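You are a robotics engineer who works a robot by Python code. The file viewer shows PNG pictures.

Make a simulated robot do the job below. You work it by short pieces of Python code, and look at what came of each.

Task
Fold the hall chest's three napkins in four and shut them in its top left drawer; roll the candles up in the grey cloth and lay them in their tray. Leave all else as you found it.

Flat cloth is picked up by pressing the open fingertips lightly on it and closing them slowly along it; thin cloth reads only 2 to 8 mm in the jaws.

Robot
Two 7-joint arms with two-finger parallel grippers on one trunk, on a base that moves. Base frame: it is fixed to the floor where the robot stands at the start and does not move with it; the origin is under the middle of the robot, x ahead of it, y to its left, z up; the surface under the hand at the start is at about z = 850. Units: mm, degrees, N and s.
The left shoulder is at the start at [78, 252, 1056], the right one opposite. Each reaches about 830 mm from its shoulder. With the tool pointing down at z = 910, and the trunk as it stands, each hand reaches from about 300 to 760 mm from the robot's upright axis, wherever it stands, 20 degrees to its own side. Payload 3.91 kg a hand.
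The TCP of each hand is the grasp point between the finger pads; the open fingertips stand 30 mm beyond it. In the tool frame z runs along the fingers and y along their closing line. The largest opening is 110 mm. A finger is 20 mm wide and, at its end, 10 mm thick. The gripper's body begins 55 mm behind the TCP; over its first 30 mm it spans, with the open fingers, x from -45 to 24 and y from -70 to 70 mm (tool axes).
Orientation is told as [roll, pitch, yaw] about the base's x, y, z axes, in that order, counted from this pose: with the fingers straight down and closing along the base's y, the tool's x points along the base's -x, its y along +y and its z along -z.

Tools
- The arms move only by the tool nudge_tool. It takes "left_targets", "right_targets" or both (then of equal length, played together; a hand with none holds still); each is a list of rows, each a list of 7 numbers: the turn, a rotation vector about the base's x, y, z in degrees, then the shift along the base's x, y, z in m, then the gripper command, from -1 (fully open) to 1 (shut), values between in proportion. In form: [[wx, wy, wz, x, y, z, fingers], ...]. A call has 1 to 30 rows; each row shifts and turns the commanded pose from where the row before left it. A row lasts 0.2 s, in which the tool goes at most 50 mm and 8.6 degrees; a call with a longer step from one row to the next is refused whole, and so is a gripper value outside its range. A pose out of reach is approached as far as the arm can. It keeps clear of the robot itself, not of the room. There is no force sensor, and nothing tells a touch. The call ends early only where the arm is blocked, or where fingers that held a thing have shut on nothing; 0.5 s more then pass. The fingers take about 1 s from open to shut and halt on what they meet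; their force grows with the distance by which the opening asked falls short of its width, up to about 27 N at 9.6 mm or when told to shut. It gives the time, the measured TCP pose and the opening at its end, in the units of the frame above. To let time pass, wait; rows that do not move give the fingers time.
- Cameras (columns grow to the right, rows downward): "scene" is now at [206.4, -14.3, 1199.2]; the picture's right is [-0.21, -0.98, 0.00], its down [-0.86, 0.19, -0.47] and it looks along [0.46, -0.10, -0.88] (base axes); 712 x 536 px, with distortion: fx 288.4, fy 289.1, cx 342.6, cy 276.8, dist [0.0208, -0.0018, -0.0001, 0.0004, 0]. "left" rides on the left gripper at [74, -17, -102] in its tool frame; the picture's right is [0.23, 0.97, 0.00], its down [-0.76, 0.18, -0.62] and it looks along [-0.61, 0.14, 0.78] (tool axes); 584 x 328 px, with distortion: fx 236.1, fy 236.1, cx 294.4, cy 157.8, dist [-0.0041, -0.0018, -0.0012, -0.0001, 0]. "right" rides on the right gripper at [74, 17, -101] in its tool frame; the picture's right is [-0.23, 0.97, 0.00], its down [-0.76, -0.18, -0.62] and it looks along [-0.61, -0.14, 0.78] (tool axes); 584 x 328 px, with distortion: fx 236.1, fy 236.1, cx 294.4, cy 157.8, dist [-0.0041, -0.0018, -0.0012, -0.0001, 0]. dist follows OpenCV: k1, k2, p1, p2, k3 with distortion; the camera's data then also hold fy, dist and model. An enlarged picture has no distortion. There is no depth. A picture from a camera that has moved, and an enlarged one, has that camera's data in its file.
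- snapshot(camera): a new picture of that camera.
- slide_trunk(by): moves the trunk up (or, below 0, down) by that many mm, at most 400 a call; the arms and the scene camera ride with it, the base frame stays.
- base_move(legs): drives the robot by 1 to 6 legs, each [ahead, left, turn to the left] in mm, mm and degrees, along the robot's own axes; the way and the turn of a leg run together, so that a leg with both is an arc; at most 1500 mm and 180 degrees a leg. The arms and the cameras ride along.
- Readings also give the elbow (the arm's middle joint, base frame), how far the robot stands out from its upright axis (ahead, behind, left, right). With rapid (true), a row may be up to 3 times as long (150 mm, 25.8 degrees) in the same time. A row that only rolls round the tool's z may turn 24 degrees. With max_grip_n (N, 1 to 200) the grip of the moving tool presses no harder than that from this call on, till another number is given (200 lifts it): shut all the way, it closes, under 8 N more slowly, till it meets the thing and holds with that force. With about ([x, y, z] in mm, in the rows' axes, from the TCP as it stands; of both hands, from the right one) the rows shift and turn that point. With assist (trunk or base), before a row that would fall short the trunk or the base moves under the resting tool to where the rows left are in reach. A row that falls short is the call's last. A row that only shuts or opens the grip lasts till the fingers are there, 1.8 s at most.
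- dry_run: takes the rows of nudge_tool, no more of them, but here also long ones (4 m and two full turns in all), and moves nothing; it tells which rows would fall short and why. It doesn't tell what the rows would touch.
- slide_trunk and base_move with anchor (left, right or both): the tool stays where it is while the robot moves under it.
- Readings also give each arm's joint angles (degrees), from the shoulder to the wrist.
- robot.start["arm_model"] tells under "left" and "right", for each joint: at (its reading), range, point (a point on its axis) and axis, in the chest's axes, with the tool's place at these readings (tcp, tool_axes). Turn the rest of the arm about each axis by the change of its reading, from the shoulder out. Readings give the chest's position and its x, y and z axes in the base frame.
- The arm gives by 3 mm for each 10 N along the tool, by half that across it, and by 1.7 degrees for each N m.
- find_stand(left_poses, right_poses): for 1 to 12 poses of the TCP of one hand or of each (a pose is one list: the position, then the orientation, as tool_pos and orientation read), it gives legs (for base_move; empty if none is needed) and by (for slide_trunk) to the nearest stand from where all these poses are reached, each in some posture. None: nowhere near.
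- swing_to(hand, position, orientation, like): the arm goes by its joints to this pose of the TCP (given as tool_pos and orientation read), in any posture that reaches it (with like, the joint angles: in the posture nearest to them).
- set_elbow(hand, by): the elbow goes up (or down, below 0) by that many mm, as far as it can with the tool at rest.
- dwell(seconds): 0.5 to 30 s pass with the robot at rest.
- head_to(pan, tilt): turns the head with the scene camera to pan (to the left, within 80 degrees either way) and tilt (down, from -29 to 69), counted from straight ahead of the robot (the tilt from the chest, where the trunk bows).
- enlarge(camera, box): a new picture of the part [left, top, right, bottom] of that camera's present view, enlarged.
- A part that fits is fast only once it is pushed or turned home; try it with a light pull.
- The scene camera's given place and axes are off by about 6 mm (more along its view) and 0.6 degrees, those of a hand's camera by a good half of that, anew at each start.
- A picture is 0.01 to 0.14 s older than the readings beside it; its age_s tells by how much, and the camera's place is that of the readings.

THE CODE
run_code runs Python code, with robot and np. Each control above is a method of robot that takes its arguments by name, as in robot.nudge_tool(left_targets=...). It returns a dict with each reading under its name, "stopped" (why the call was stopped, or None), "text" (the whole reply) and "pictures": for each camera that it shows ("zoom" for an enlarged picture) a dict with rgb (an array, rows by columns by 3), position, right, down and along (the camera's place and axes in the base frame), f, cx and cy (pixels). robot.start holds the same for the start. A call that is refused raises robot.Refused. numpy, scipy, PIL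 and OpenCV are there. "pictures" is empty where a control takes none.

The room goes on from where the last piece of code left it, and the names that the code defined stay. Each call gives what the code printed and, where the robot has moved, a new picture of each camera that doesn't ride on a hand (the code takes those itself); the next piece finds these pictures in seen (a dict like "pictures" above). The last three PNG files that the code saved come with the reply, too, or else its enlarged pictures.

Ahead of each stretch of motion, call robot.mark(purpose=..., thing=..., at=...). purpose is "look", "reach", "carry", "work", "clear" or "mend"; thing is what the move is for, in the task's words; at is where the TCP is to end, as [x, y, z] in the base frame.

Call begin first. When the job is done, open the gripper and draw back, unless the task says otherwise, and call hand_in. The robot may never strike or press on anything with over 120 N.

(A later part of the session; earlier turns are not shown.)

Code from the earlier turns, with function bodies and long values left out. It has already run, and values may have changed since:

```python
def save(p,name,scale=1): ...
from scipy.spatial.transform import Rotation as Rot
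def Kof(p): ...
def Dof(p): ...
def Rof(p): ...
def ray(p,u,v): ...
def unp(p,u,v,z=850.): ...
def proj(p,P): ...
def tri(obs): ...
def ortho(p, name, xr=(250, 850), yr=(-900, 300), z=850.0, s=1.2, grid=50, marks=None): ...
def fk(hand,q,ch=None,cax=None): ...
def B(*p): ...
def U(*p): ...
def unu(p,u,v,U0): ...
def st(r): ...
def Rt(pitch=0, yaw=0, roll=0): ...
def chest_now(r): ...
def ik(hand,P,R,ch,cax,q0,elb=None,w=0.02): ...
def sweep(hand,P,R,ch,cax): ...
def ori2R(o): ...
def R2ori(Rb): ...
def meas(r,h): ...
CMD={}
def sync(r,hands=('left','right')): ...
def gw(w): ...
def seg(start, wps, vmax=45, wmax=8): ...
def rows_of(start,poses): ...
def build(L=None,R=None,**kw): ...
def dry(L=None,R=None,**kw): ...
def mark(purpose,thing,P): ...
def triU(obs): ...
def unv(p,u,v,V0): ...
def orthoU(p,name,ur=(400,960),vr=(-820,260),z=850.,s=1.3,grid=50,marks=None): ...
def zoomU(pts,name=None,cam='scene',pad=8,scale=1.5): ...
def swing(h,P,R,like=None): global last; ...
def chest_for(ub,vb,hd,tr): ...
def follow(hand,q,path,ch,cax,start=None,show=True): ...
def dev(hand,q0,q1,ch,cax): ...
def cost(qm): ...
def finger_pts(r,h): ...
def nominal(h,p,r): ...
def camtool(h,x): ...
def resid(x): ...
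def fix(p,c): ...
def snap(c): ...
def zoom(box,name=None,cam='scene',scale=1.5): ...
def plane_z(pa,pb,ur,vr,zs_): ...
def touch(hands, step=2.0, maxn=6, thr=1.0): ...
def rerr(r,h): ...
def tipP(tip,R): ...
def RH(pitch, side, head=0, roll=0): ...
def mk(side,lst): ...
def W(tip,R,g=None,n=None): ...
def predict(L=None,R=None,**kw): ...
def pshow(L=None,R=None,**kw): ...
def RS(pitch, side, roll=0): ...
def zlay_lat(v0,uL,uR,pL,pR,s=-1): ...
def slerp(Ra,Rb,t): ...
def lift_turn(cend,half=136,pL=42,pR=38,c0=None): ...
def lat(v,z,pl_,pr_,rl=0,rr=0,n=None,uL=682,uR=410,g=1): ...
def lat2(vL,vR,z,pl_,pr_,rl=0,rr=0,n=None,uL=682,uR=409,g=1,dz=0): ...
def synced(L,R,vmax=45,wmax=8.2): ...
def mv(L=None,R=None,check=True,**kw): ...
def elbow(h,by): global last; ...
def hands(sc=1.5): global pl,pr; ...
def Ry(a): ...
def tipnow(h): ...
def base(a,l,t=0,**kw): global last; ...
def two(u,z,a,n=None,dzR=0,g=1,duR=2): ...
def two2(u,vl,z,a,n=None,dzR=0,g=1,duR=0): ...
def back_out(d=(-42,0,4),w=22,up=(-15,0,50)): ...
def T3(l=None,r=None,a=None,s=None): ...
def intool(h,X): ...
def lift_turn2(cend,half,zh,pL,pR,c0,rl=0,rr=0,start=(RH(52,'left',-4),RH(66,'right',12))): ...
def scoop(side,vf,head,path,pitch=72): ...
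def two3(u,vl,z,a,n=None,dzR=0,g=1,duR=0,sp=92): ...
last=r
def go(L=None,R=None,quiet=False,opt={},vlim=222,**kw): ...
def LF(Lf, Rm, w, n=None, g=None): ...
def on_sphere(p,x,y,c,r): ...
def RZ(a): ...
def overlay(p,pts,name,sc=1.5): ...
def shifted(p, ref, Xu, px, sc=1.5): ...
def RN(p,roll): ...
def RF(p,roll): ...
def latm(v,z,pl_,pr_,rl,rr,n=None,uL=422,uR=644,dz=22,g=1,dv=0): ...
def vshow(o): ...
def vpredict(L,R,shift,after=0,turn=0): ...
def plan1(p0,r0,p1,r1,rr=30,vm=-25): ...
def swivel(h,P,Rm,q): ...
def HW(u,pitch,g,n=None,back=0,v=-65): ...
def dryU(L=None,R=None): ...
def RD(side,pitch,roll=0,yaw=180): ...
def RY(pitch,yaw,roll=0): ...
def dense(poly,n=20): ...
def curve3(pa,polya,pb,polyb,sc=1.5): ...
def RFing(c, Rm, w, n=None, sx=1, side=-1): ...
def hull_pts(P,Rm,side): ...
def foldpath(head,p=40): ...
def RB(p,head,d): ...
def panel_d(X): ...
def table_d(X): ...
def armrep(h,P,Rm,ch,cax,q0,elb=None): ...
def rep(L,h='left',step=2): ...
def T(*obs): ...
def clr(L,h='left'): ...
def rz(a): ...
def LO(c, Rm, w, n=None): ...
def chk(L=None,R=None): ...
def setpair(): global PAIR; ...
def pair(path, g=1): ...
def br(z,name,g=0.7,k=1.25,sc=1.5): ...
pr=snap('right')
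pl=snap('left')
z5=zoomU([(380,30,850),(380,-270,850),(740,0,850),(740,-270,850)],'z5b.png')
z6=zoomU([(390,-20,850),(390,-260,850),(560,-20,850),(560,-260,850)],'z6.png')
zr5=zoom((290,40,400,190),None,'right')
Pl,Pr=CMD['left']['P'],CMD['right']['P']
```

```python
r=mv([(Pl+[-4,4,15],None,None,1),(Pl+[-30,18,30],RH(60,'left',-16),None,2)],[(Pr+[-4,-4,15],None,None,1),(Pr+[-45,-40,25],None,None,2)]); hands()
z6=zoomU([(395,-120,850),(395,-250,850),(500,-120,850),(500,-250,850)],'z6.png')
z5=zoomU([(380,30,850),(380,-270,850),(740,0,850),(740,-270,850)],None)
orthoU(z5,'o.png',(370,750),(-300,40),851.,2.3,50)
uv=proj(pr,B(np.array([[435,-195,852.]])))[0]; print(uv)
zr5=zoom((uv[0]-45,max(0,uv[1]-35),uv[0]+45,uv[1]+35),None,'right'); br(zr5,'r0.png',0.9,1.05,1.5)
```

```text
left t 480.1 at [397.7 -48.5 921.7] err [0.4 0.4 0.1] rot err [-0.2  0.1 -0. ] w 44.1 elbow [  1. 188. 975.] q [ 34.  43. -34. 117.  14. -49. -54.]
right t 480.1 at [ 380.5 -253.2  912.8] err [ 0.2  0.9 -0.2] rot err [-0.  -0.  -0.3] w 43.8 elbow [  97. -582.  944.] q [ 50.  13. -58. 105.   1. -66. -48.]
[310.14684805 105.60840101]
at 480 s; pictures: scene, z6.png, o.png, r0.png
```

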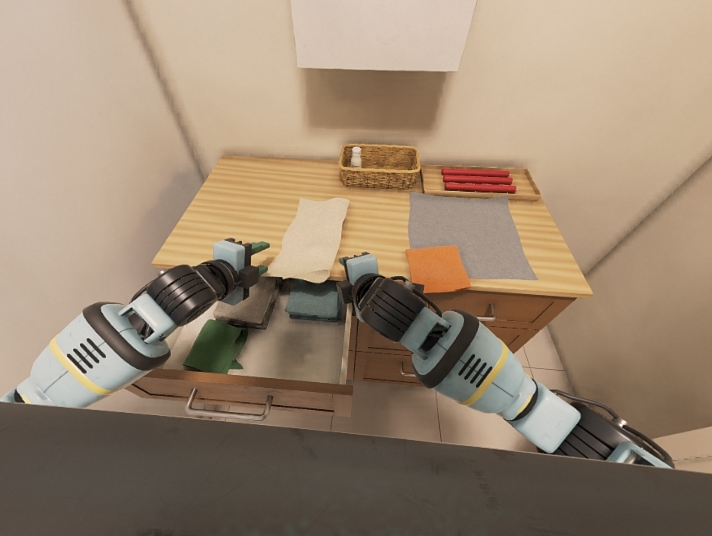

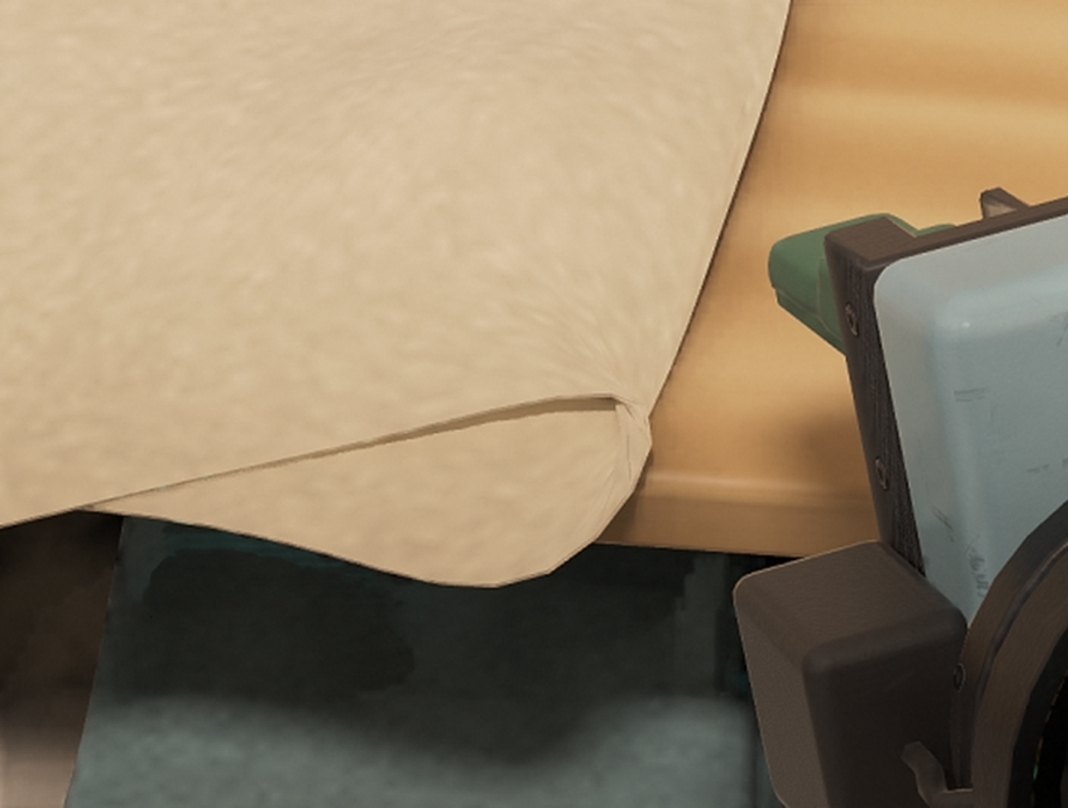

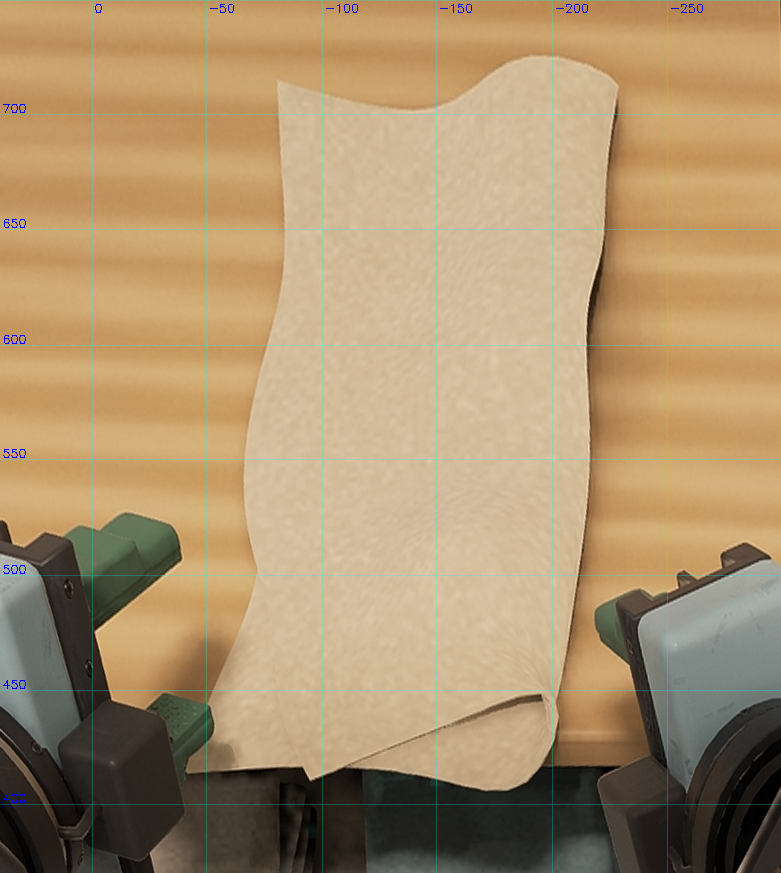

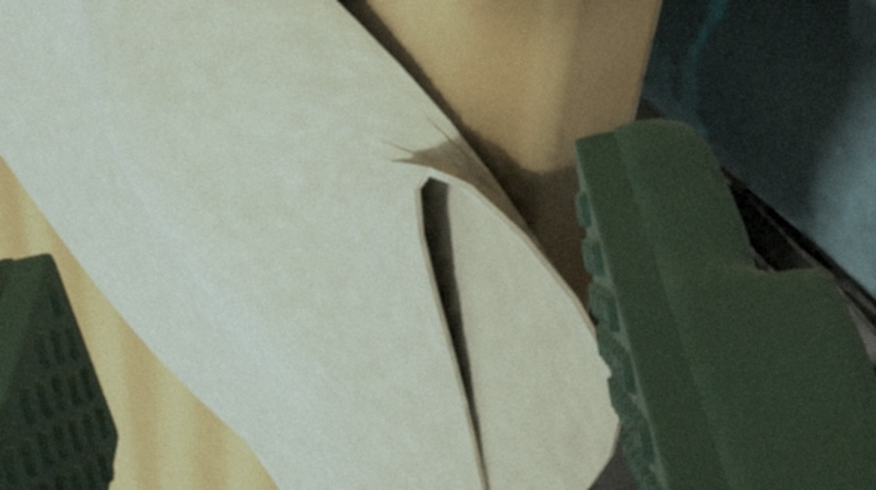

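```python
RPl=RH(55,'left',-27); RPr=RH(55,'right',27)
r=mv([LO((436,-112,875),RPl,44,3),LO((444,-116,852),RPl,44,2)],[LO((425,-186,875),RPr,44,3),LO((433,-180,849.5),RPr,44,2)])
b0={h:meas(last,h)[0][2]-CMD[h]['P'][2] for h in CMD}; print(b0)
Pl,Pr=CMD['left']['P'],CMD['right']['P']
r=mv([(Pl+[0,0,-3.5],None,None,2)],[(Pr+[0,0,-4.5],None,None,2)])
hands(); z6=zoomU([(390,-20,850),(390,-260,850),(560,-20,850),(560,-260,850)],'z6.png')
```

```text
left t 482.1 at [ 437.6 -112.6  893.5] err [ 0.1  0.1 -0.3] rot err [ 0.  -0.1 -0. ] w 44.1 elbow [ 61. 154. 979.] q [ 47.  36. -45. 103.  27. -46. -67.]
right t 482.1 at [ 426.5 -182.3  891.2] err [ 0.   1.1 -0.1] rot err [-0.1 -0.  -0.1] w 43.8 elbow [ 125. -512.  961.] q [ 56.   2. -60.  84.   0. -57. -49.]
{'left': np.float64(-0.28185441920118137), 'right': np.float64(-0.0818544192011359)}
left t 483.0 at [ 437.3 -112.1  892. ] err [-0.1  0.6  1.7] rot err [ 0.1 -0.3 -0. ] w 43.4 elbow [ 61. 153. 979.] q [ 46.  36. -45. 102.  26. -46. -67.]
right t 483.0 at [ 426.9 -182.5  888.7] err [0.5 0.8 1.9] rot err [-0.1 -0.3 -0.1] w 43.0 elbow [ 124. -512.  961.] q [ 55.   2. -60.  83.   0. -56. -49.]
at 483 s; pictures: scene, l0.png, r0.png, z6.png
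```

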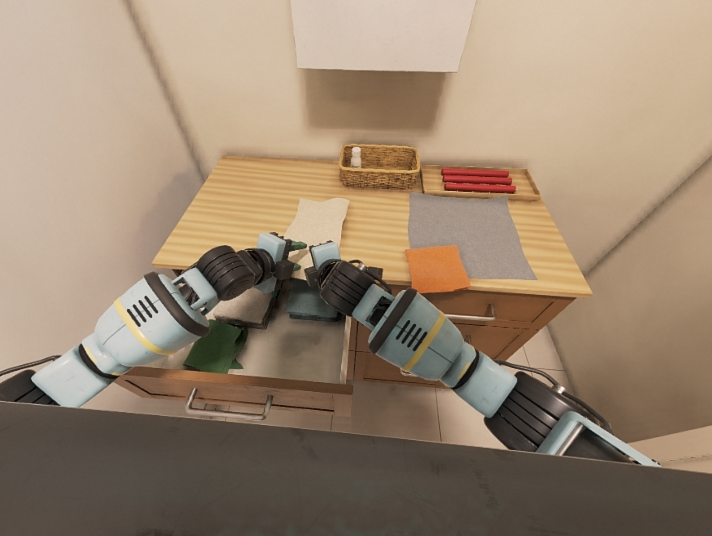

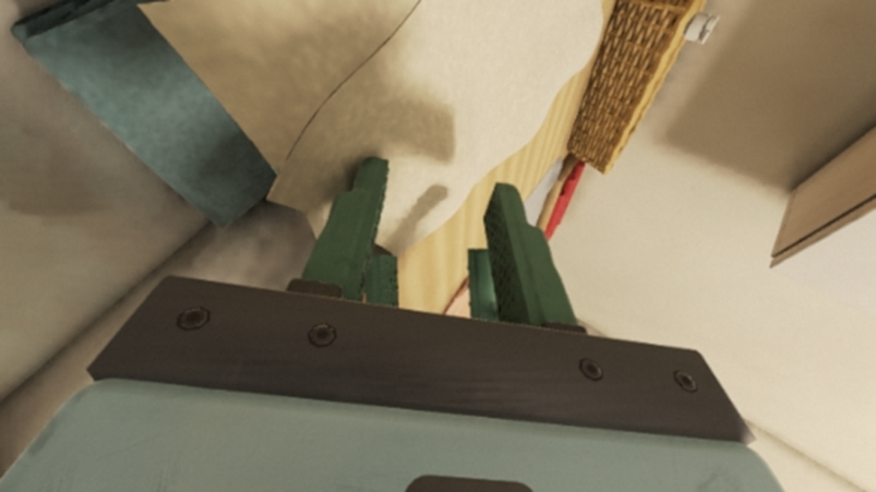

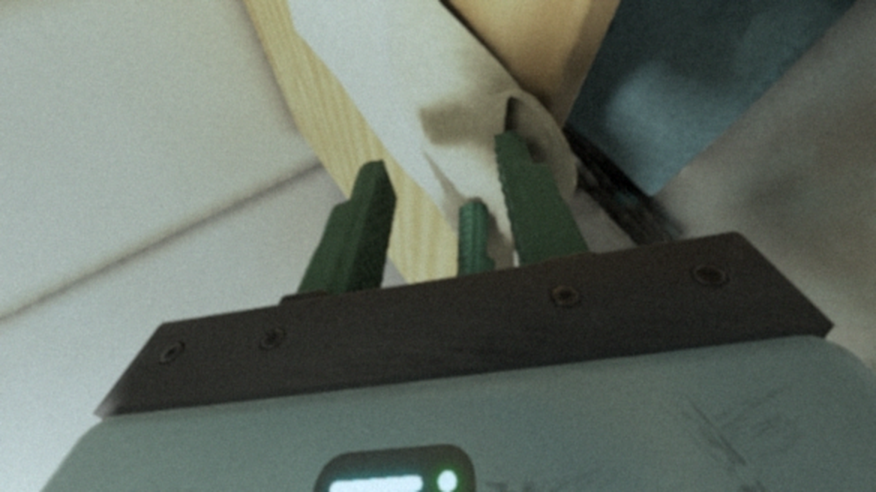

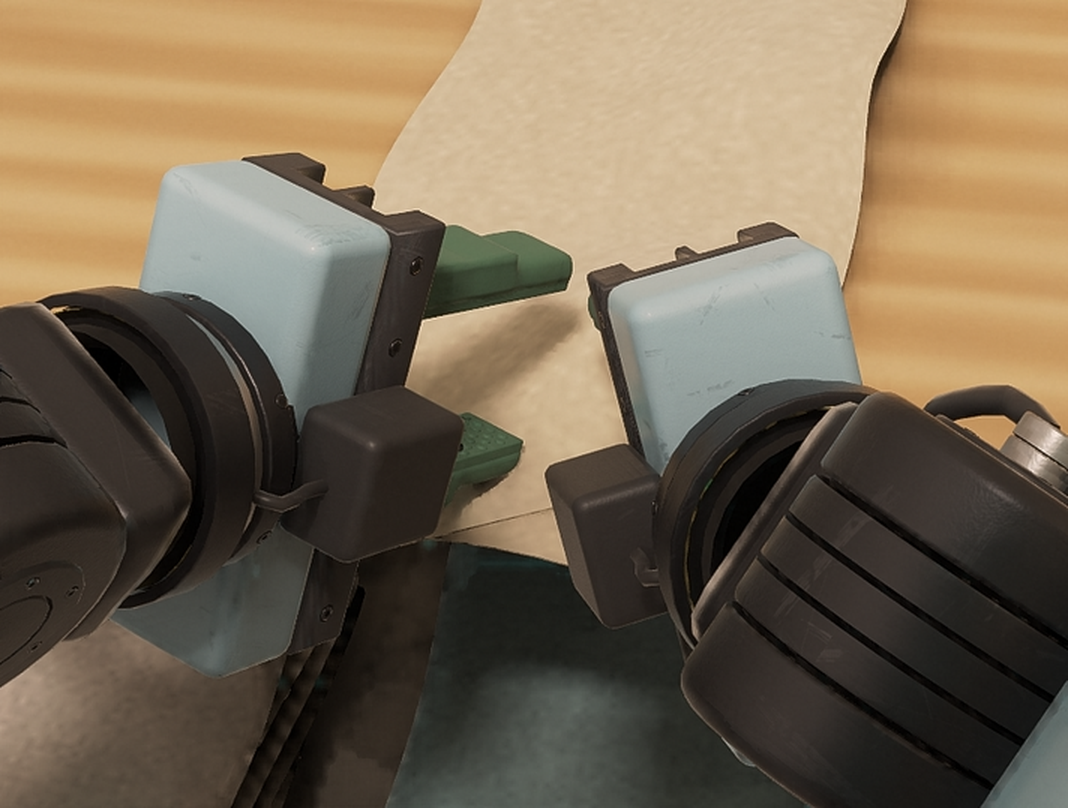

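```python
Pl,Pr=CMD['left']['P'],CMD['right']['P']
r=mv([(Pl+[-5,30,0.4],None,None,7)],[(Pr+[0,-6,-0.7],None,None,7)]); hands()
z6=zoomU([(390,-20,850),(390,-260,850),(560,-20,850),(560,-260,850)],'z6.png')
zr5=zoom((290,40,400,190),None,'right'); br(zr5,'r0.png',0.8,1.1,1.5)
```

```text
left t 484.8 at [433.2 -83.6 892.3] err [ 0.7 -1.   1.6] rot err [-0.3 -0.3  0. ] w 43.4 elbow [ 50. 175. 989.] q [ 46.  40. -44. 104.  30. -43. -68.]
right t 484.8 at [ 426.3 -186.7  888.7] err [-0.2  2.6  2.6] rot err [ 0.4 -0.4  0.1] w 43.0 elbow [ 122. -517.  960.] q [ 55.   2. -60.  84.   1. -56. -49.]
at 485 s; pictures: scene, l0.png, z6.png, r0.png
```

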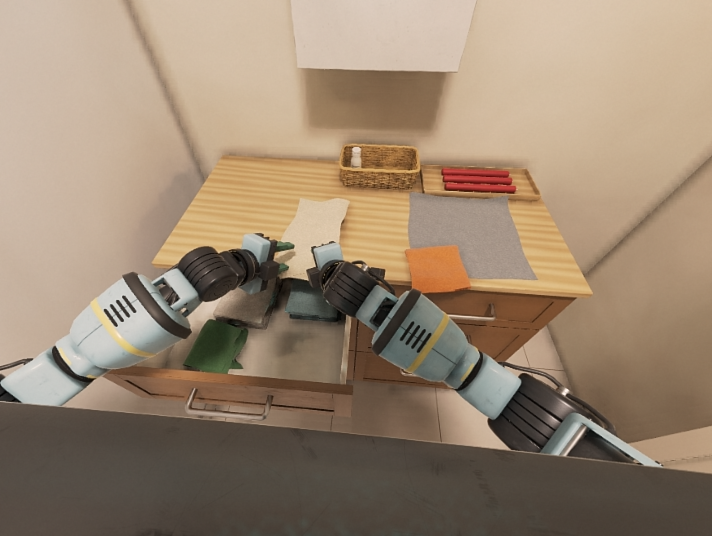

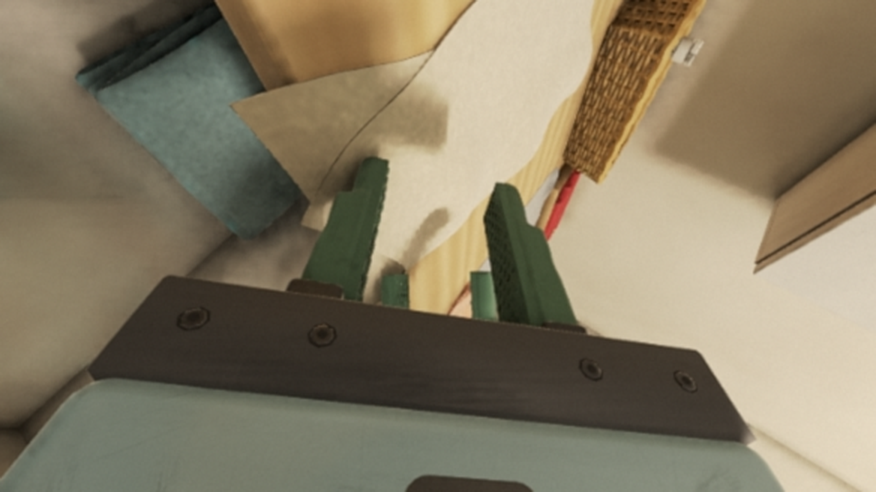

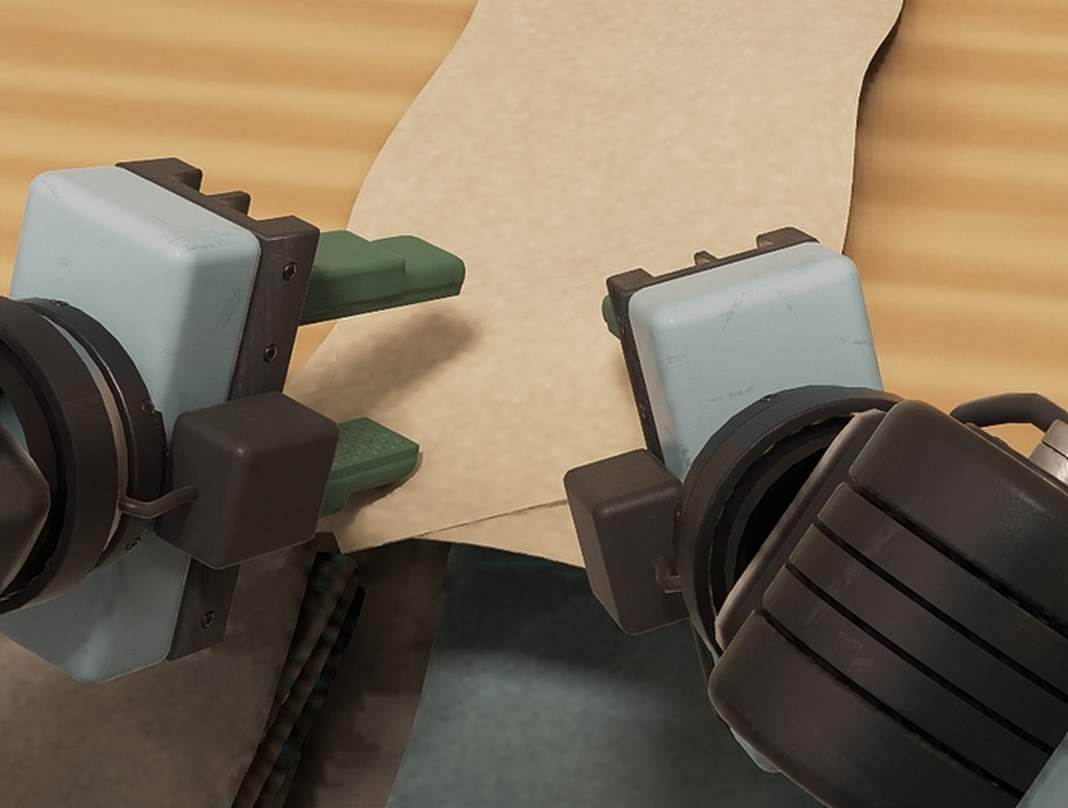

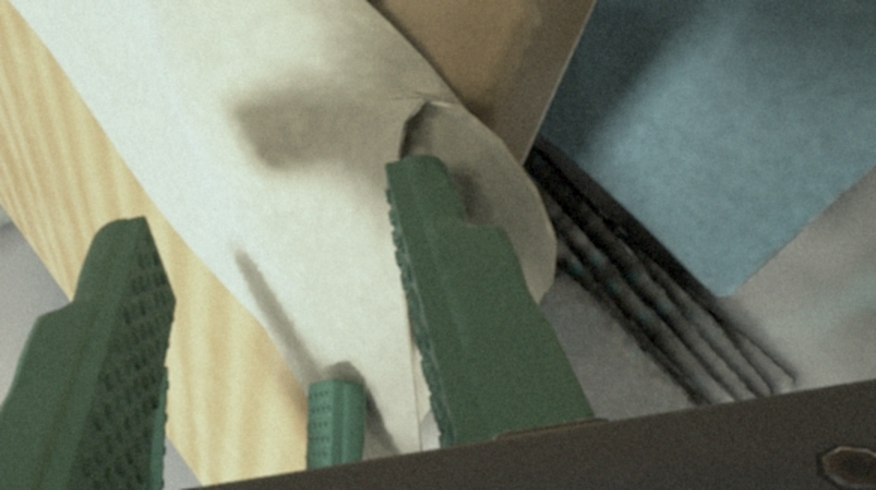

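```python
Pl,Pr=CMD['left']['P'],CMD['right']['P']
L=[(Pl+[0,0,0.8],None,None,1),(Pl+[-13,-3,0.8],None,None,3),(Pl+[-18,0,18],None,None,1),W((372,10,900),RH(70,'left',-8),gw(80))]
R=[(Pr+[-3,-3,14],None,None,1),(Pr+[-20,-6,25],None,None,3),(Pr+[-35,-6,20],None,None,1),W((362,-125,866),RH(72,'right',14),gw(80))]
chk(L,R); print(dryU(L,R))
mark('mend','beige napkin',tipP((400,-92,850),RH(72,'right',14)))
r=mv(L,R); hands()
z6=zoomU([(370,-10,850),(370,-230,850),(500,-10,850),(500,-230,850)],'z6.png')
```

```text
left err 0.0 fore-panel 153 wrist-table/panel [151. 133.] hull panel 57.0 table 61.0 low v None | elbow v 176.0 198.0 end [-104.  185.  954.] q2 41.0 q4 123.0 q6 -46.0 -37.0 q7 -68.0 -48.0
right err 0.0 fore-panel 110 wrist-table/panel [163.  93.] hull panel 19.0 table 72.0 low v None | elbow v -533.0 -463.0 end [  48. -463.  919.] q2 -6.0 q4 95.0 q6 -63.0 -59.0 q7 -50.0 -20.0
every row is in reach
left t 487.5 at [345.2  13.7 910.7] err [ 1.1 -0.2  0.4] rot err [ 0.2 -0.  -0.1] w 80.1 elbow [-98. 194. 962.] q [ 10.  43. -18. 123.  -5. -37. -44.]
right t 487.5 at [ 334.7 -132.5  874.9] err [ 0.3 -0.6 -0.4] rot err [0.1 0.1 0. ] w 79.4 elbow [  43. -462.  916.] q [ 40.  -7. -68.  84. -45. -61. -21.]
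at 488 s; pictures: scene, l0.png, r0.png, z6.png
```

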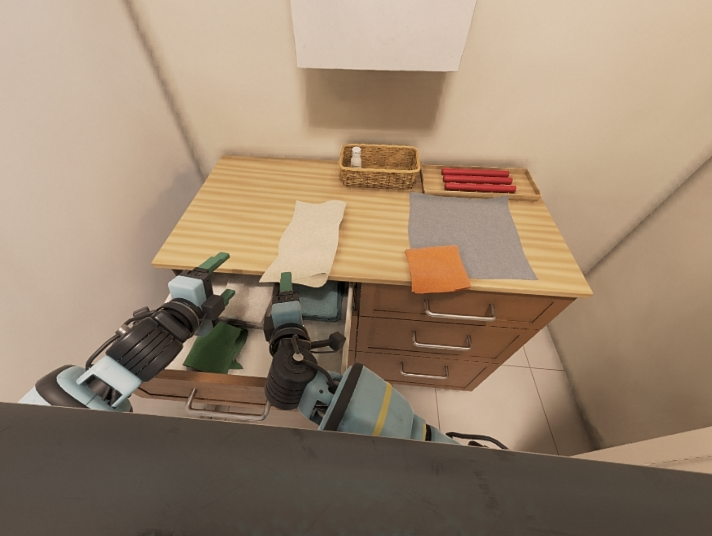

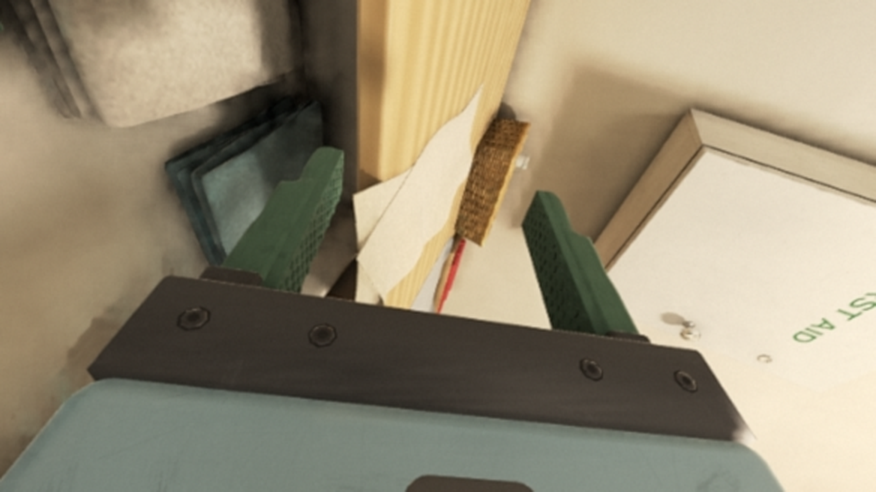

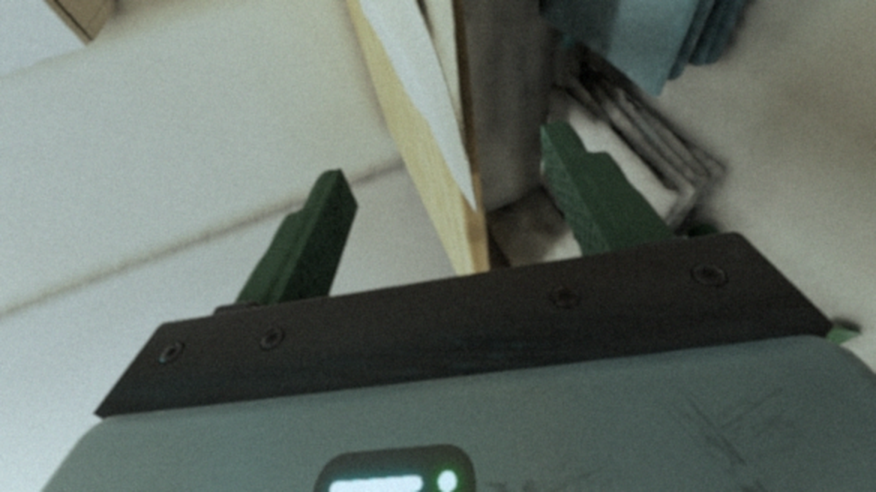

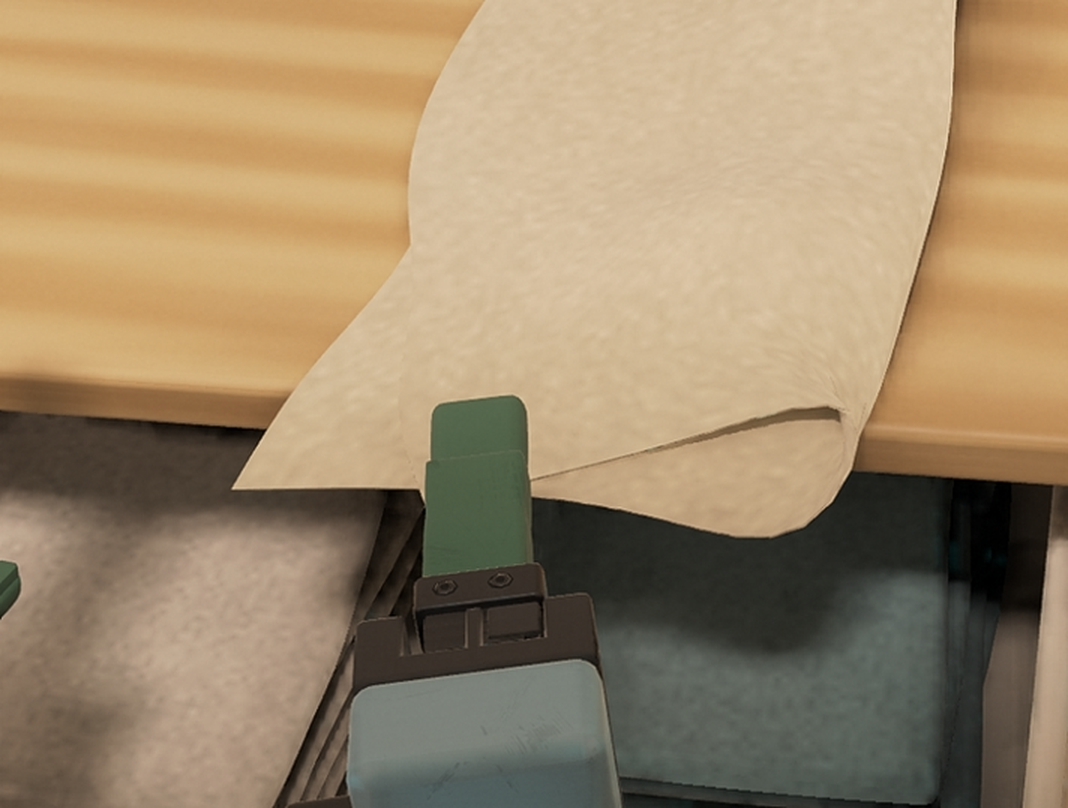

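```python
print('A',T((pl,353,195),(z6,232,489)),U(unp(z6,232/1.5,489/1.5,845)))
L=scoop('left',-50,-18,[(380,850,90,2),(425,845,90,2),(424,849,76,1),(419,851,64,1),(413,854,48,2),(412,853,24,2),(414,852,0,2),(414,852,0,2)])
Rend=W((362,-300,880),RH(72,'right',14),gw(80))
R=[W((362,-215,872),RH(72,'right',14),gw(80),2),Rend]+[Rend[:3]+(1,)]*6
chk(L,R); print(dryU(L,R))
```

```text
A (array([401.1, -39.2, 843.1]), array([1.3, 1.3])) [401.34409511 -39.26788375 845.        ]
left err 0.0 fore-panel 92 wrist-table/panel [156.  82.] hull panel 33.0 table 91.0 low v None | elbow v 160.0 188.0 end [-51. 167. 944.] q2 36.0 q4 120.0 q6 -32.0 -22.0 q7 -49.0 -45.0
right err 0.0 fore-panel 111 wrist-table/panel [226.  95.] hull panel 21.0 table 157.0 low v None | elbow v -625.0 -490.0 end [  22. -625.  915.] q2 -2.0 q4 112.0 q6 -61.0 -59.0 q7 -26.0 -23.0
every row is in reach
at 488 s; pictures: scene
```

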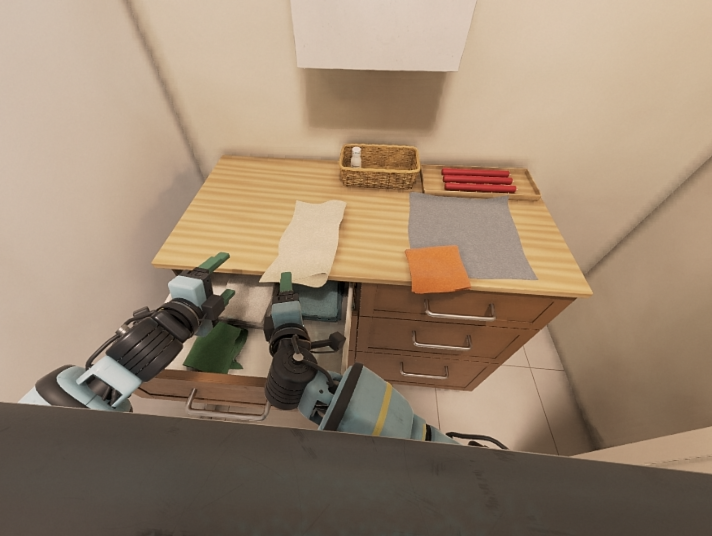

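```python
L=scoop('left',-53,-18,[(380,850,90,2),(425,845,90,2),(424,849,76,1),(419,851,64,1),(413,854,48,2),(412,853,24,2),(414,852,0,2),(414,852,0,2)])
mark('mend','beige napkin',L[-1][0])
r=mv(L,R); print(r['left_gripper_width'])
def Rx(a): return Rot.from_euler('x',a,degrees=True).as_matrix()
RA0=CMD['left']['R'].copy()
L=[W((416,-70,920),Rx(25)@RA0,1,4),W((420,-140,1000),Rx(55)@RA0,1,4)]
print((Rx(55)@RA0).round(2)); chk(L,None); print(dryU(L,None))
```

```text
left t 491.0 at [387.8 -45.4 864.6] err [1.  0.1 3.3] rot err [-0.5 -0.6  0.1] w 1.8 elbow [-51. 164. 943.] q [ 21.  37. -29. 107.  -5. -23. -48.]
right t 491.0 at [ 334.1 -307.5  888.9] err [-0.2 -0.5 -0.4] rot err [0.  0.2 0.1] w 79.4 elbow [  21. -626.  916.] q [ 36.  21. -61. 112. -34. -59. -26.]
1.8
[[ 0.31  0.29  0.9 ]
 [ 0.55 -0.83  0.08]
 [ 0.78  0.47 -0.42]]
left err 0.0 fore-panel 119 wrist-table/panel [177. 119.] hull panel 71.0 table 101.0 low v None | elbow v 99.0 176.0 end [100.  99. 974.] q2 26.0 q4 123.0 q6 -88.0 -31.0 q7 -89.0 -52.0
every row is in reach
at 491 s; pictures: scene
```

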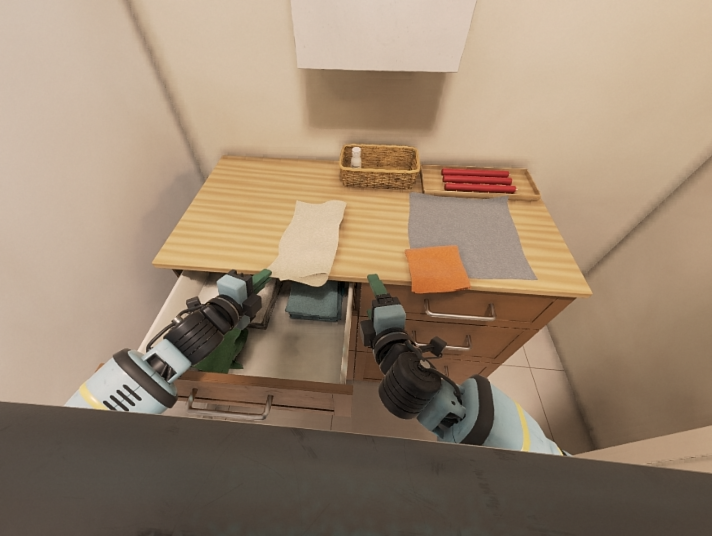

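```python
L=[W((412,-68,920),Rx(25)@RA0,1,4),W((412,-140,1000),Rx(55)@RA0,1,4),W((412,-200,1025),Rx(75)@RA0,1,3)]
chk(L,None); r=mv(L,None); robot.dwell(seconds=0.5); hands()
z6=zoomU([(370,-10,850),(370,-400,850),(740,-10,850),(740,-400,850),(420,-200,1040)],'z6.png')
```

```text
left err 0.0 fore-panel 119 wrist-table/panel [178. 119.] hull panel 70.0 table 102.0 low v None | elbow v 30.0 178.0 end [147.  30. 991.] q2 14.0 q4 124.0 q6 -103.0 -31.0 q7 -103.0 -52.0
left t 494.3 at [ 385.8 -207.1 1035.1] err [ 0.9 -0.4 -0.8] rot err [-0.3 -0.2  0.1] w 1.8 elbow [151.  33. 995.] q [  63.   14.  -65.  115.  -20. -104. -101.]
at 495 s; pictures: scene, l0.png, r0.png, z6.png
```

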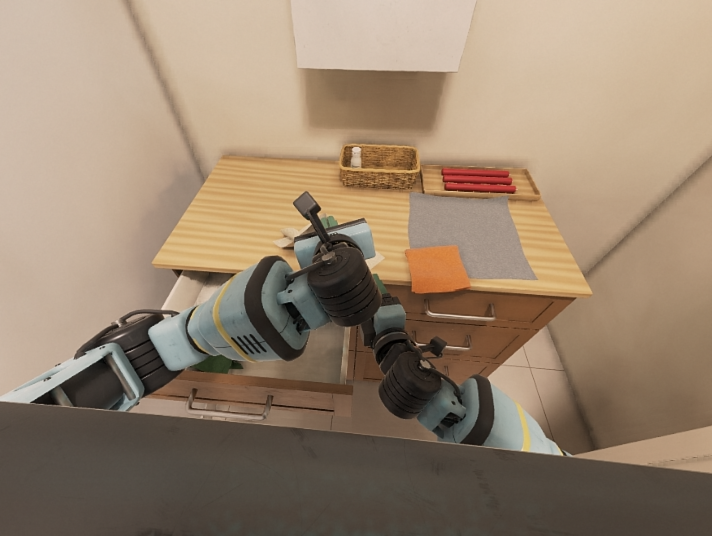

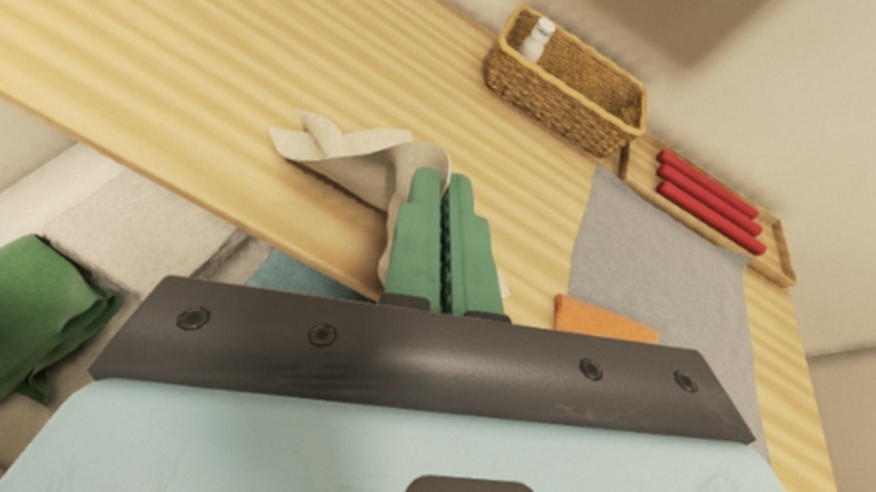

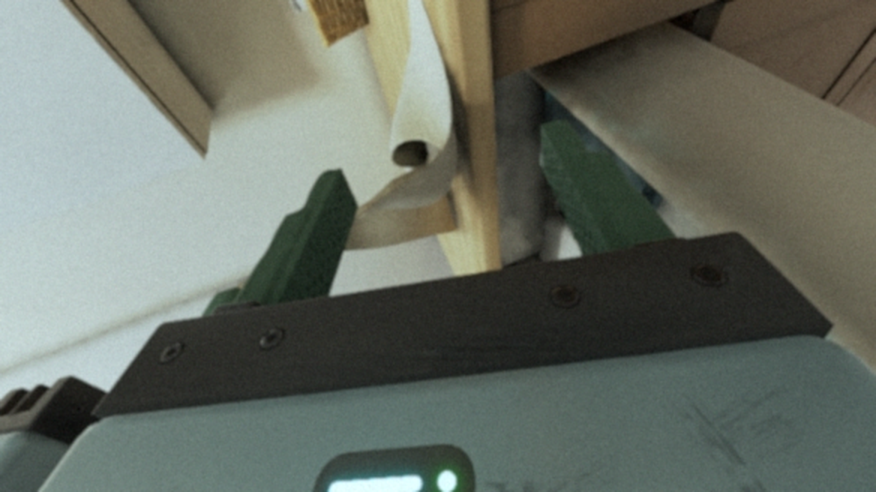

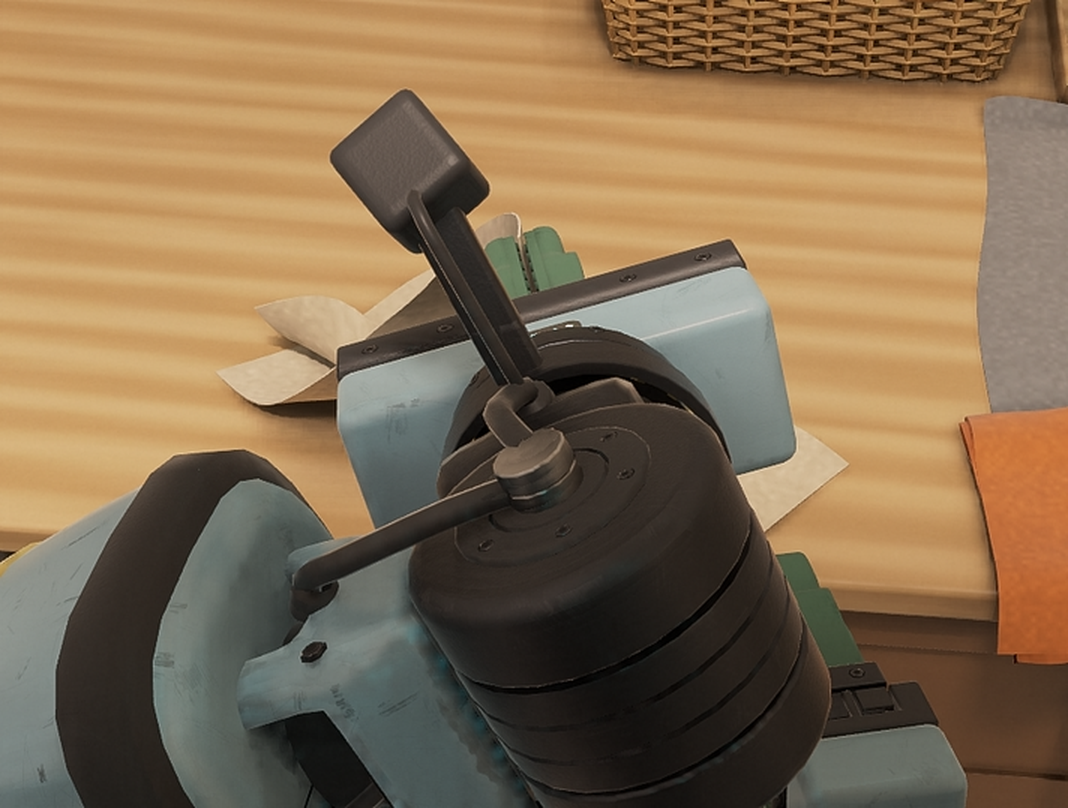

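```python
L=[W((410,-120,1005),Rx(50)@RA0,1,3),W((408,-50,950),Rx(20)@RA0,1,3)]
chk(L,None); r=mv(L,None); robot.dwell(seconds=0.5); hands()
z6=zoomU([(370,30,850),(370,-400,850),(700,30,850),(700,-400,850),(410,-50,960)],'z6.png')
```

```text
left err 0.0 fore-panel 173 wrist-table/panel [235. 198.] hull panel 123.0 table 134.0 low v None | elbow v 56.0 194.0 end [-12. 194. 976.] q2 18.0 q4 127.0 q6 -100.0 -52.0 q7 -98.0 -64.0
left t 497.7 at [381.3 -45.9 961.7] err [ 0.4 -1.  -0. ] rot err [-0.1  0.1  0. ] w 1.8 elbow [-10. 196. 979.] q [ 31.  44. -33. 124.   2. -52. -63.]
at 498 s; pictures: scene, l0.png, r0.png, z6.png
```

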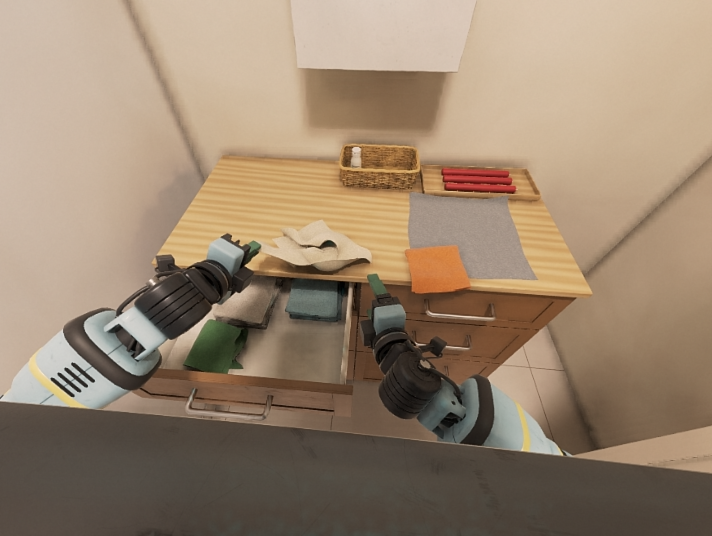

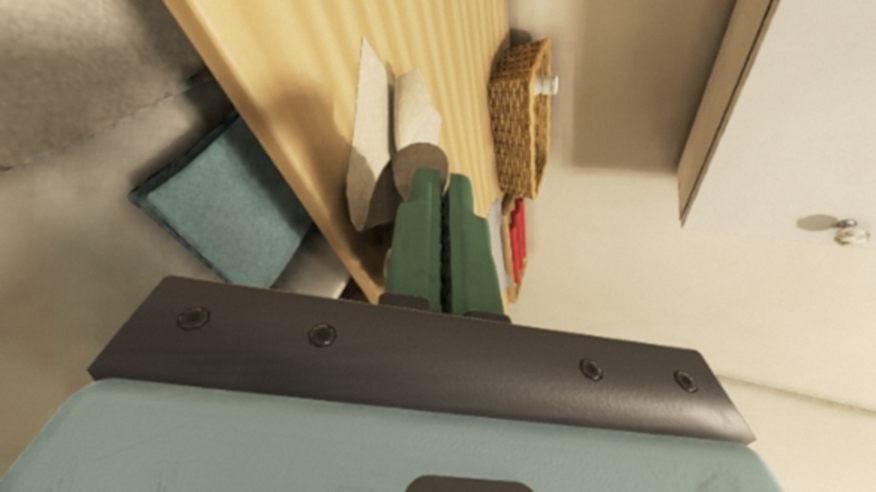

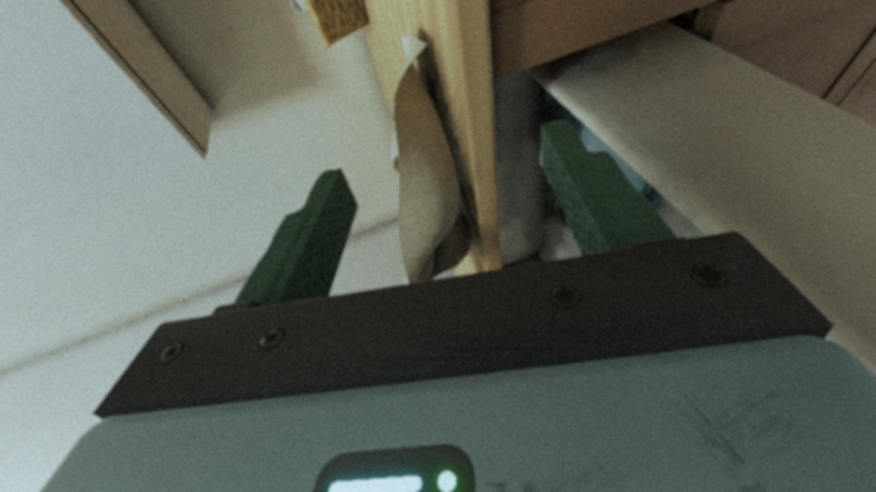

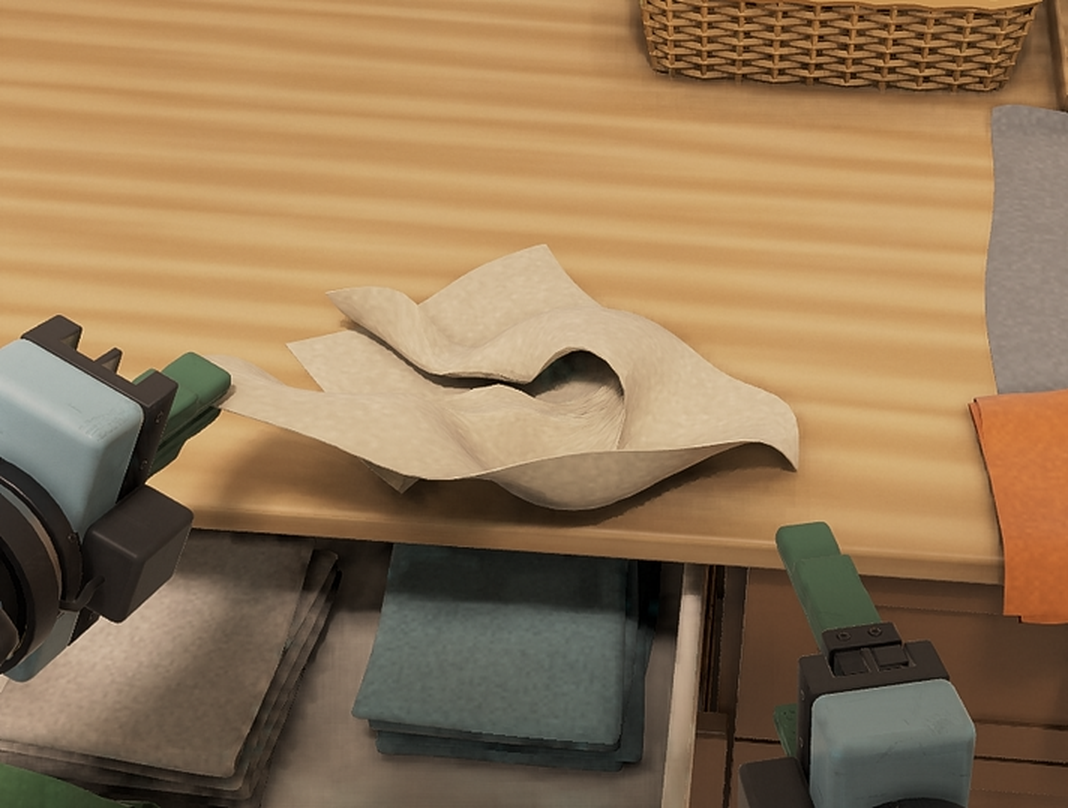

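```python
print(T((z6,797,470),(pr,426,45)),T((z6,765,443),(pr,402,75)),U(unp(z6,797/1.5,470/1.5,849.5)).round(),U(unp(z6,797/1.5,410/1.5,868)).round())
Rm=RH(55,'right',10)
R=[LO((440,-296,905),RH(62,'right',12),60),LO((488,-293,895),Rm,50,2)]
chk(None,R); r=mv(None,R); pr=snap('right'); overlay(pr,[(488,-293,850),(468,-302,850)],'r0.png')
```

```text
(array([ 477.8, -298.1,  848.4]), array([0.8, 0.8])) (array([ 478.5, -283.1,  866.7]), array([0.8, 0.8])) [ 478. -299.  850.] [ 499. -297.  868.]
right err 0.0 fore-panel 181 wrist-table/panel [175. 151.] hull panel 76.0 table 67.0 low v None | elbow v -614.0 -559.0 end [ 144. -559.  981.] q2 9.0 q4 110.0 q6 -68.0 -62.0 q7 -42.0 -31.0
right t 499.9 at [ 483.1 -294.6  938.2] err [ 0.6 -0.7 -1. ] rot err [-0.2 -0.2  0. ] w 50.4 elbow [ 143. -558.  980.] q [ 59.   9. -53.  89.   0. -67. -42.]
at 500 s; pictures: scene, r0.png
```

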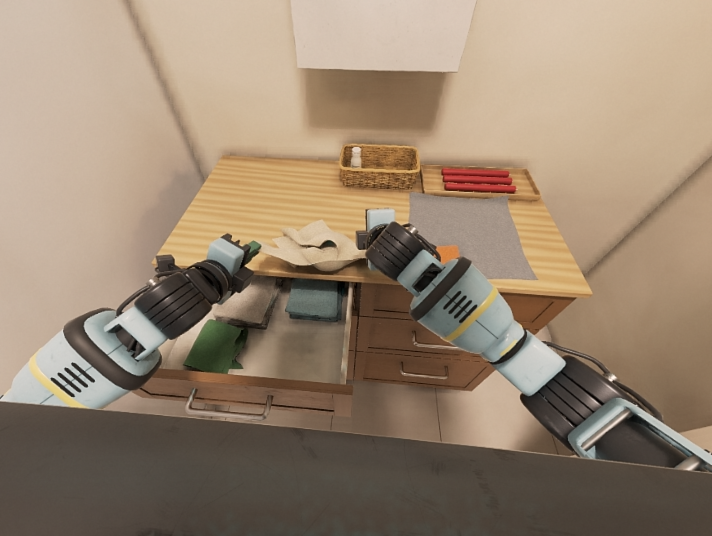

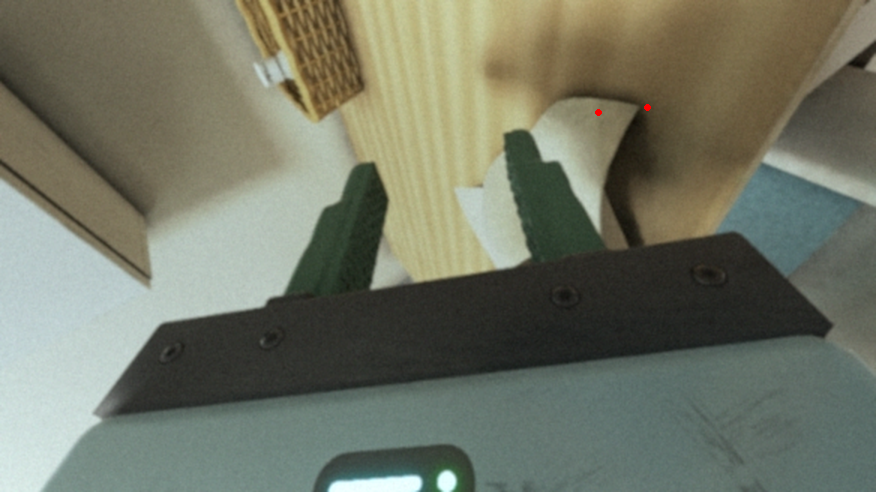

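```python
r=mv(None,[LO((499,-287,870),Rm,50,2),LO((500,-287,849),Rm,50,3)])
touch(['right'],step=1.5,maxn=4,thr=0.7)
P=CMD['right']['P']
R=[(P+[-70,-8,0],None,None,8),(P+[-74,-8,18],None,None,1),W((385,-305,905),RH(66,'right',12),gw(80),2),W((368,-308,868),RH(72,'right',12),gw(92),2)]
chk(None,R); r=mv(None,R); pr=snap('right'); save(pr,'r0.png',1.5)
z6=zoomU([(370,30,850),(370,-400,850),(700,30,850),(700,-400,850),(410,-50,960)],'z6.png')
```

```text
right t 501.5 at [ 493.9 -288.1  892.7] err [-0.5 -0.1 -0.5] rot err [-0.1  0.1  0.1] w 50.4 elbow [ 138. -546.  974.] q [ 58.   7. -54.  80.  -3. -60. -41.]
right cmd 891.7 z 892.2 lag 1.0
right err 0.0 fore-panel 158 wrist-table/panel [130. 113.] hull panel 43.0 table 25.0 low v None | elbow v -623.0 -549.0 end [  18. -623.  914.] q2 8.0 q4 114.0 q6 -71.0 -58.0 q7 -40.0 -23.0
right t 505.5 at [ 339.6 -314.   876.7] err [-0.5 -0.  -0.6] rot err [0.1 0.1 0. ] w 92.0 elbow [  18. -623.  913.] q [ 35.  21. -61. 110. -36. -58. -23.]
at 506 s; pictures: scene, r0.png, z6.png
```

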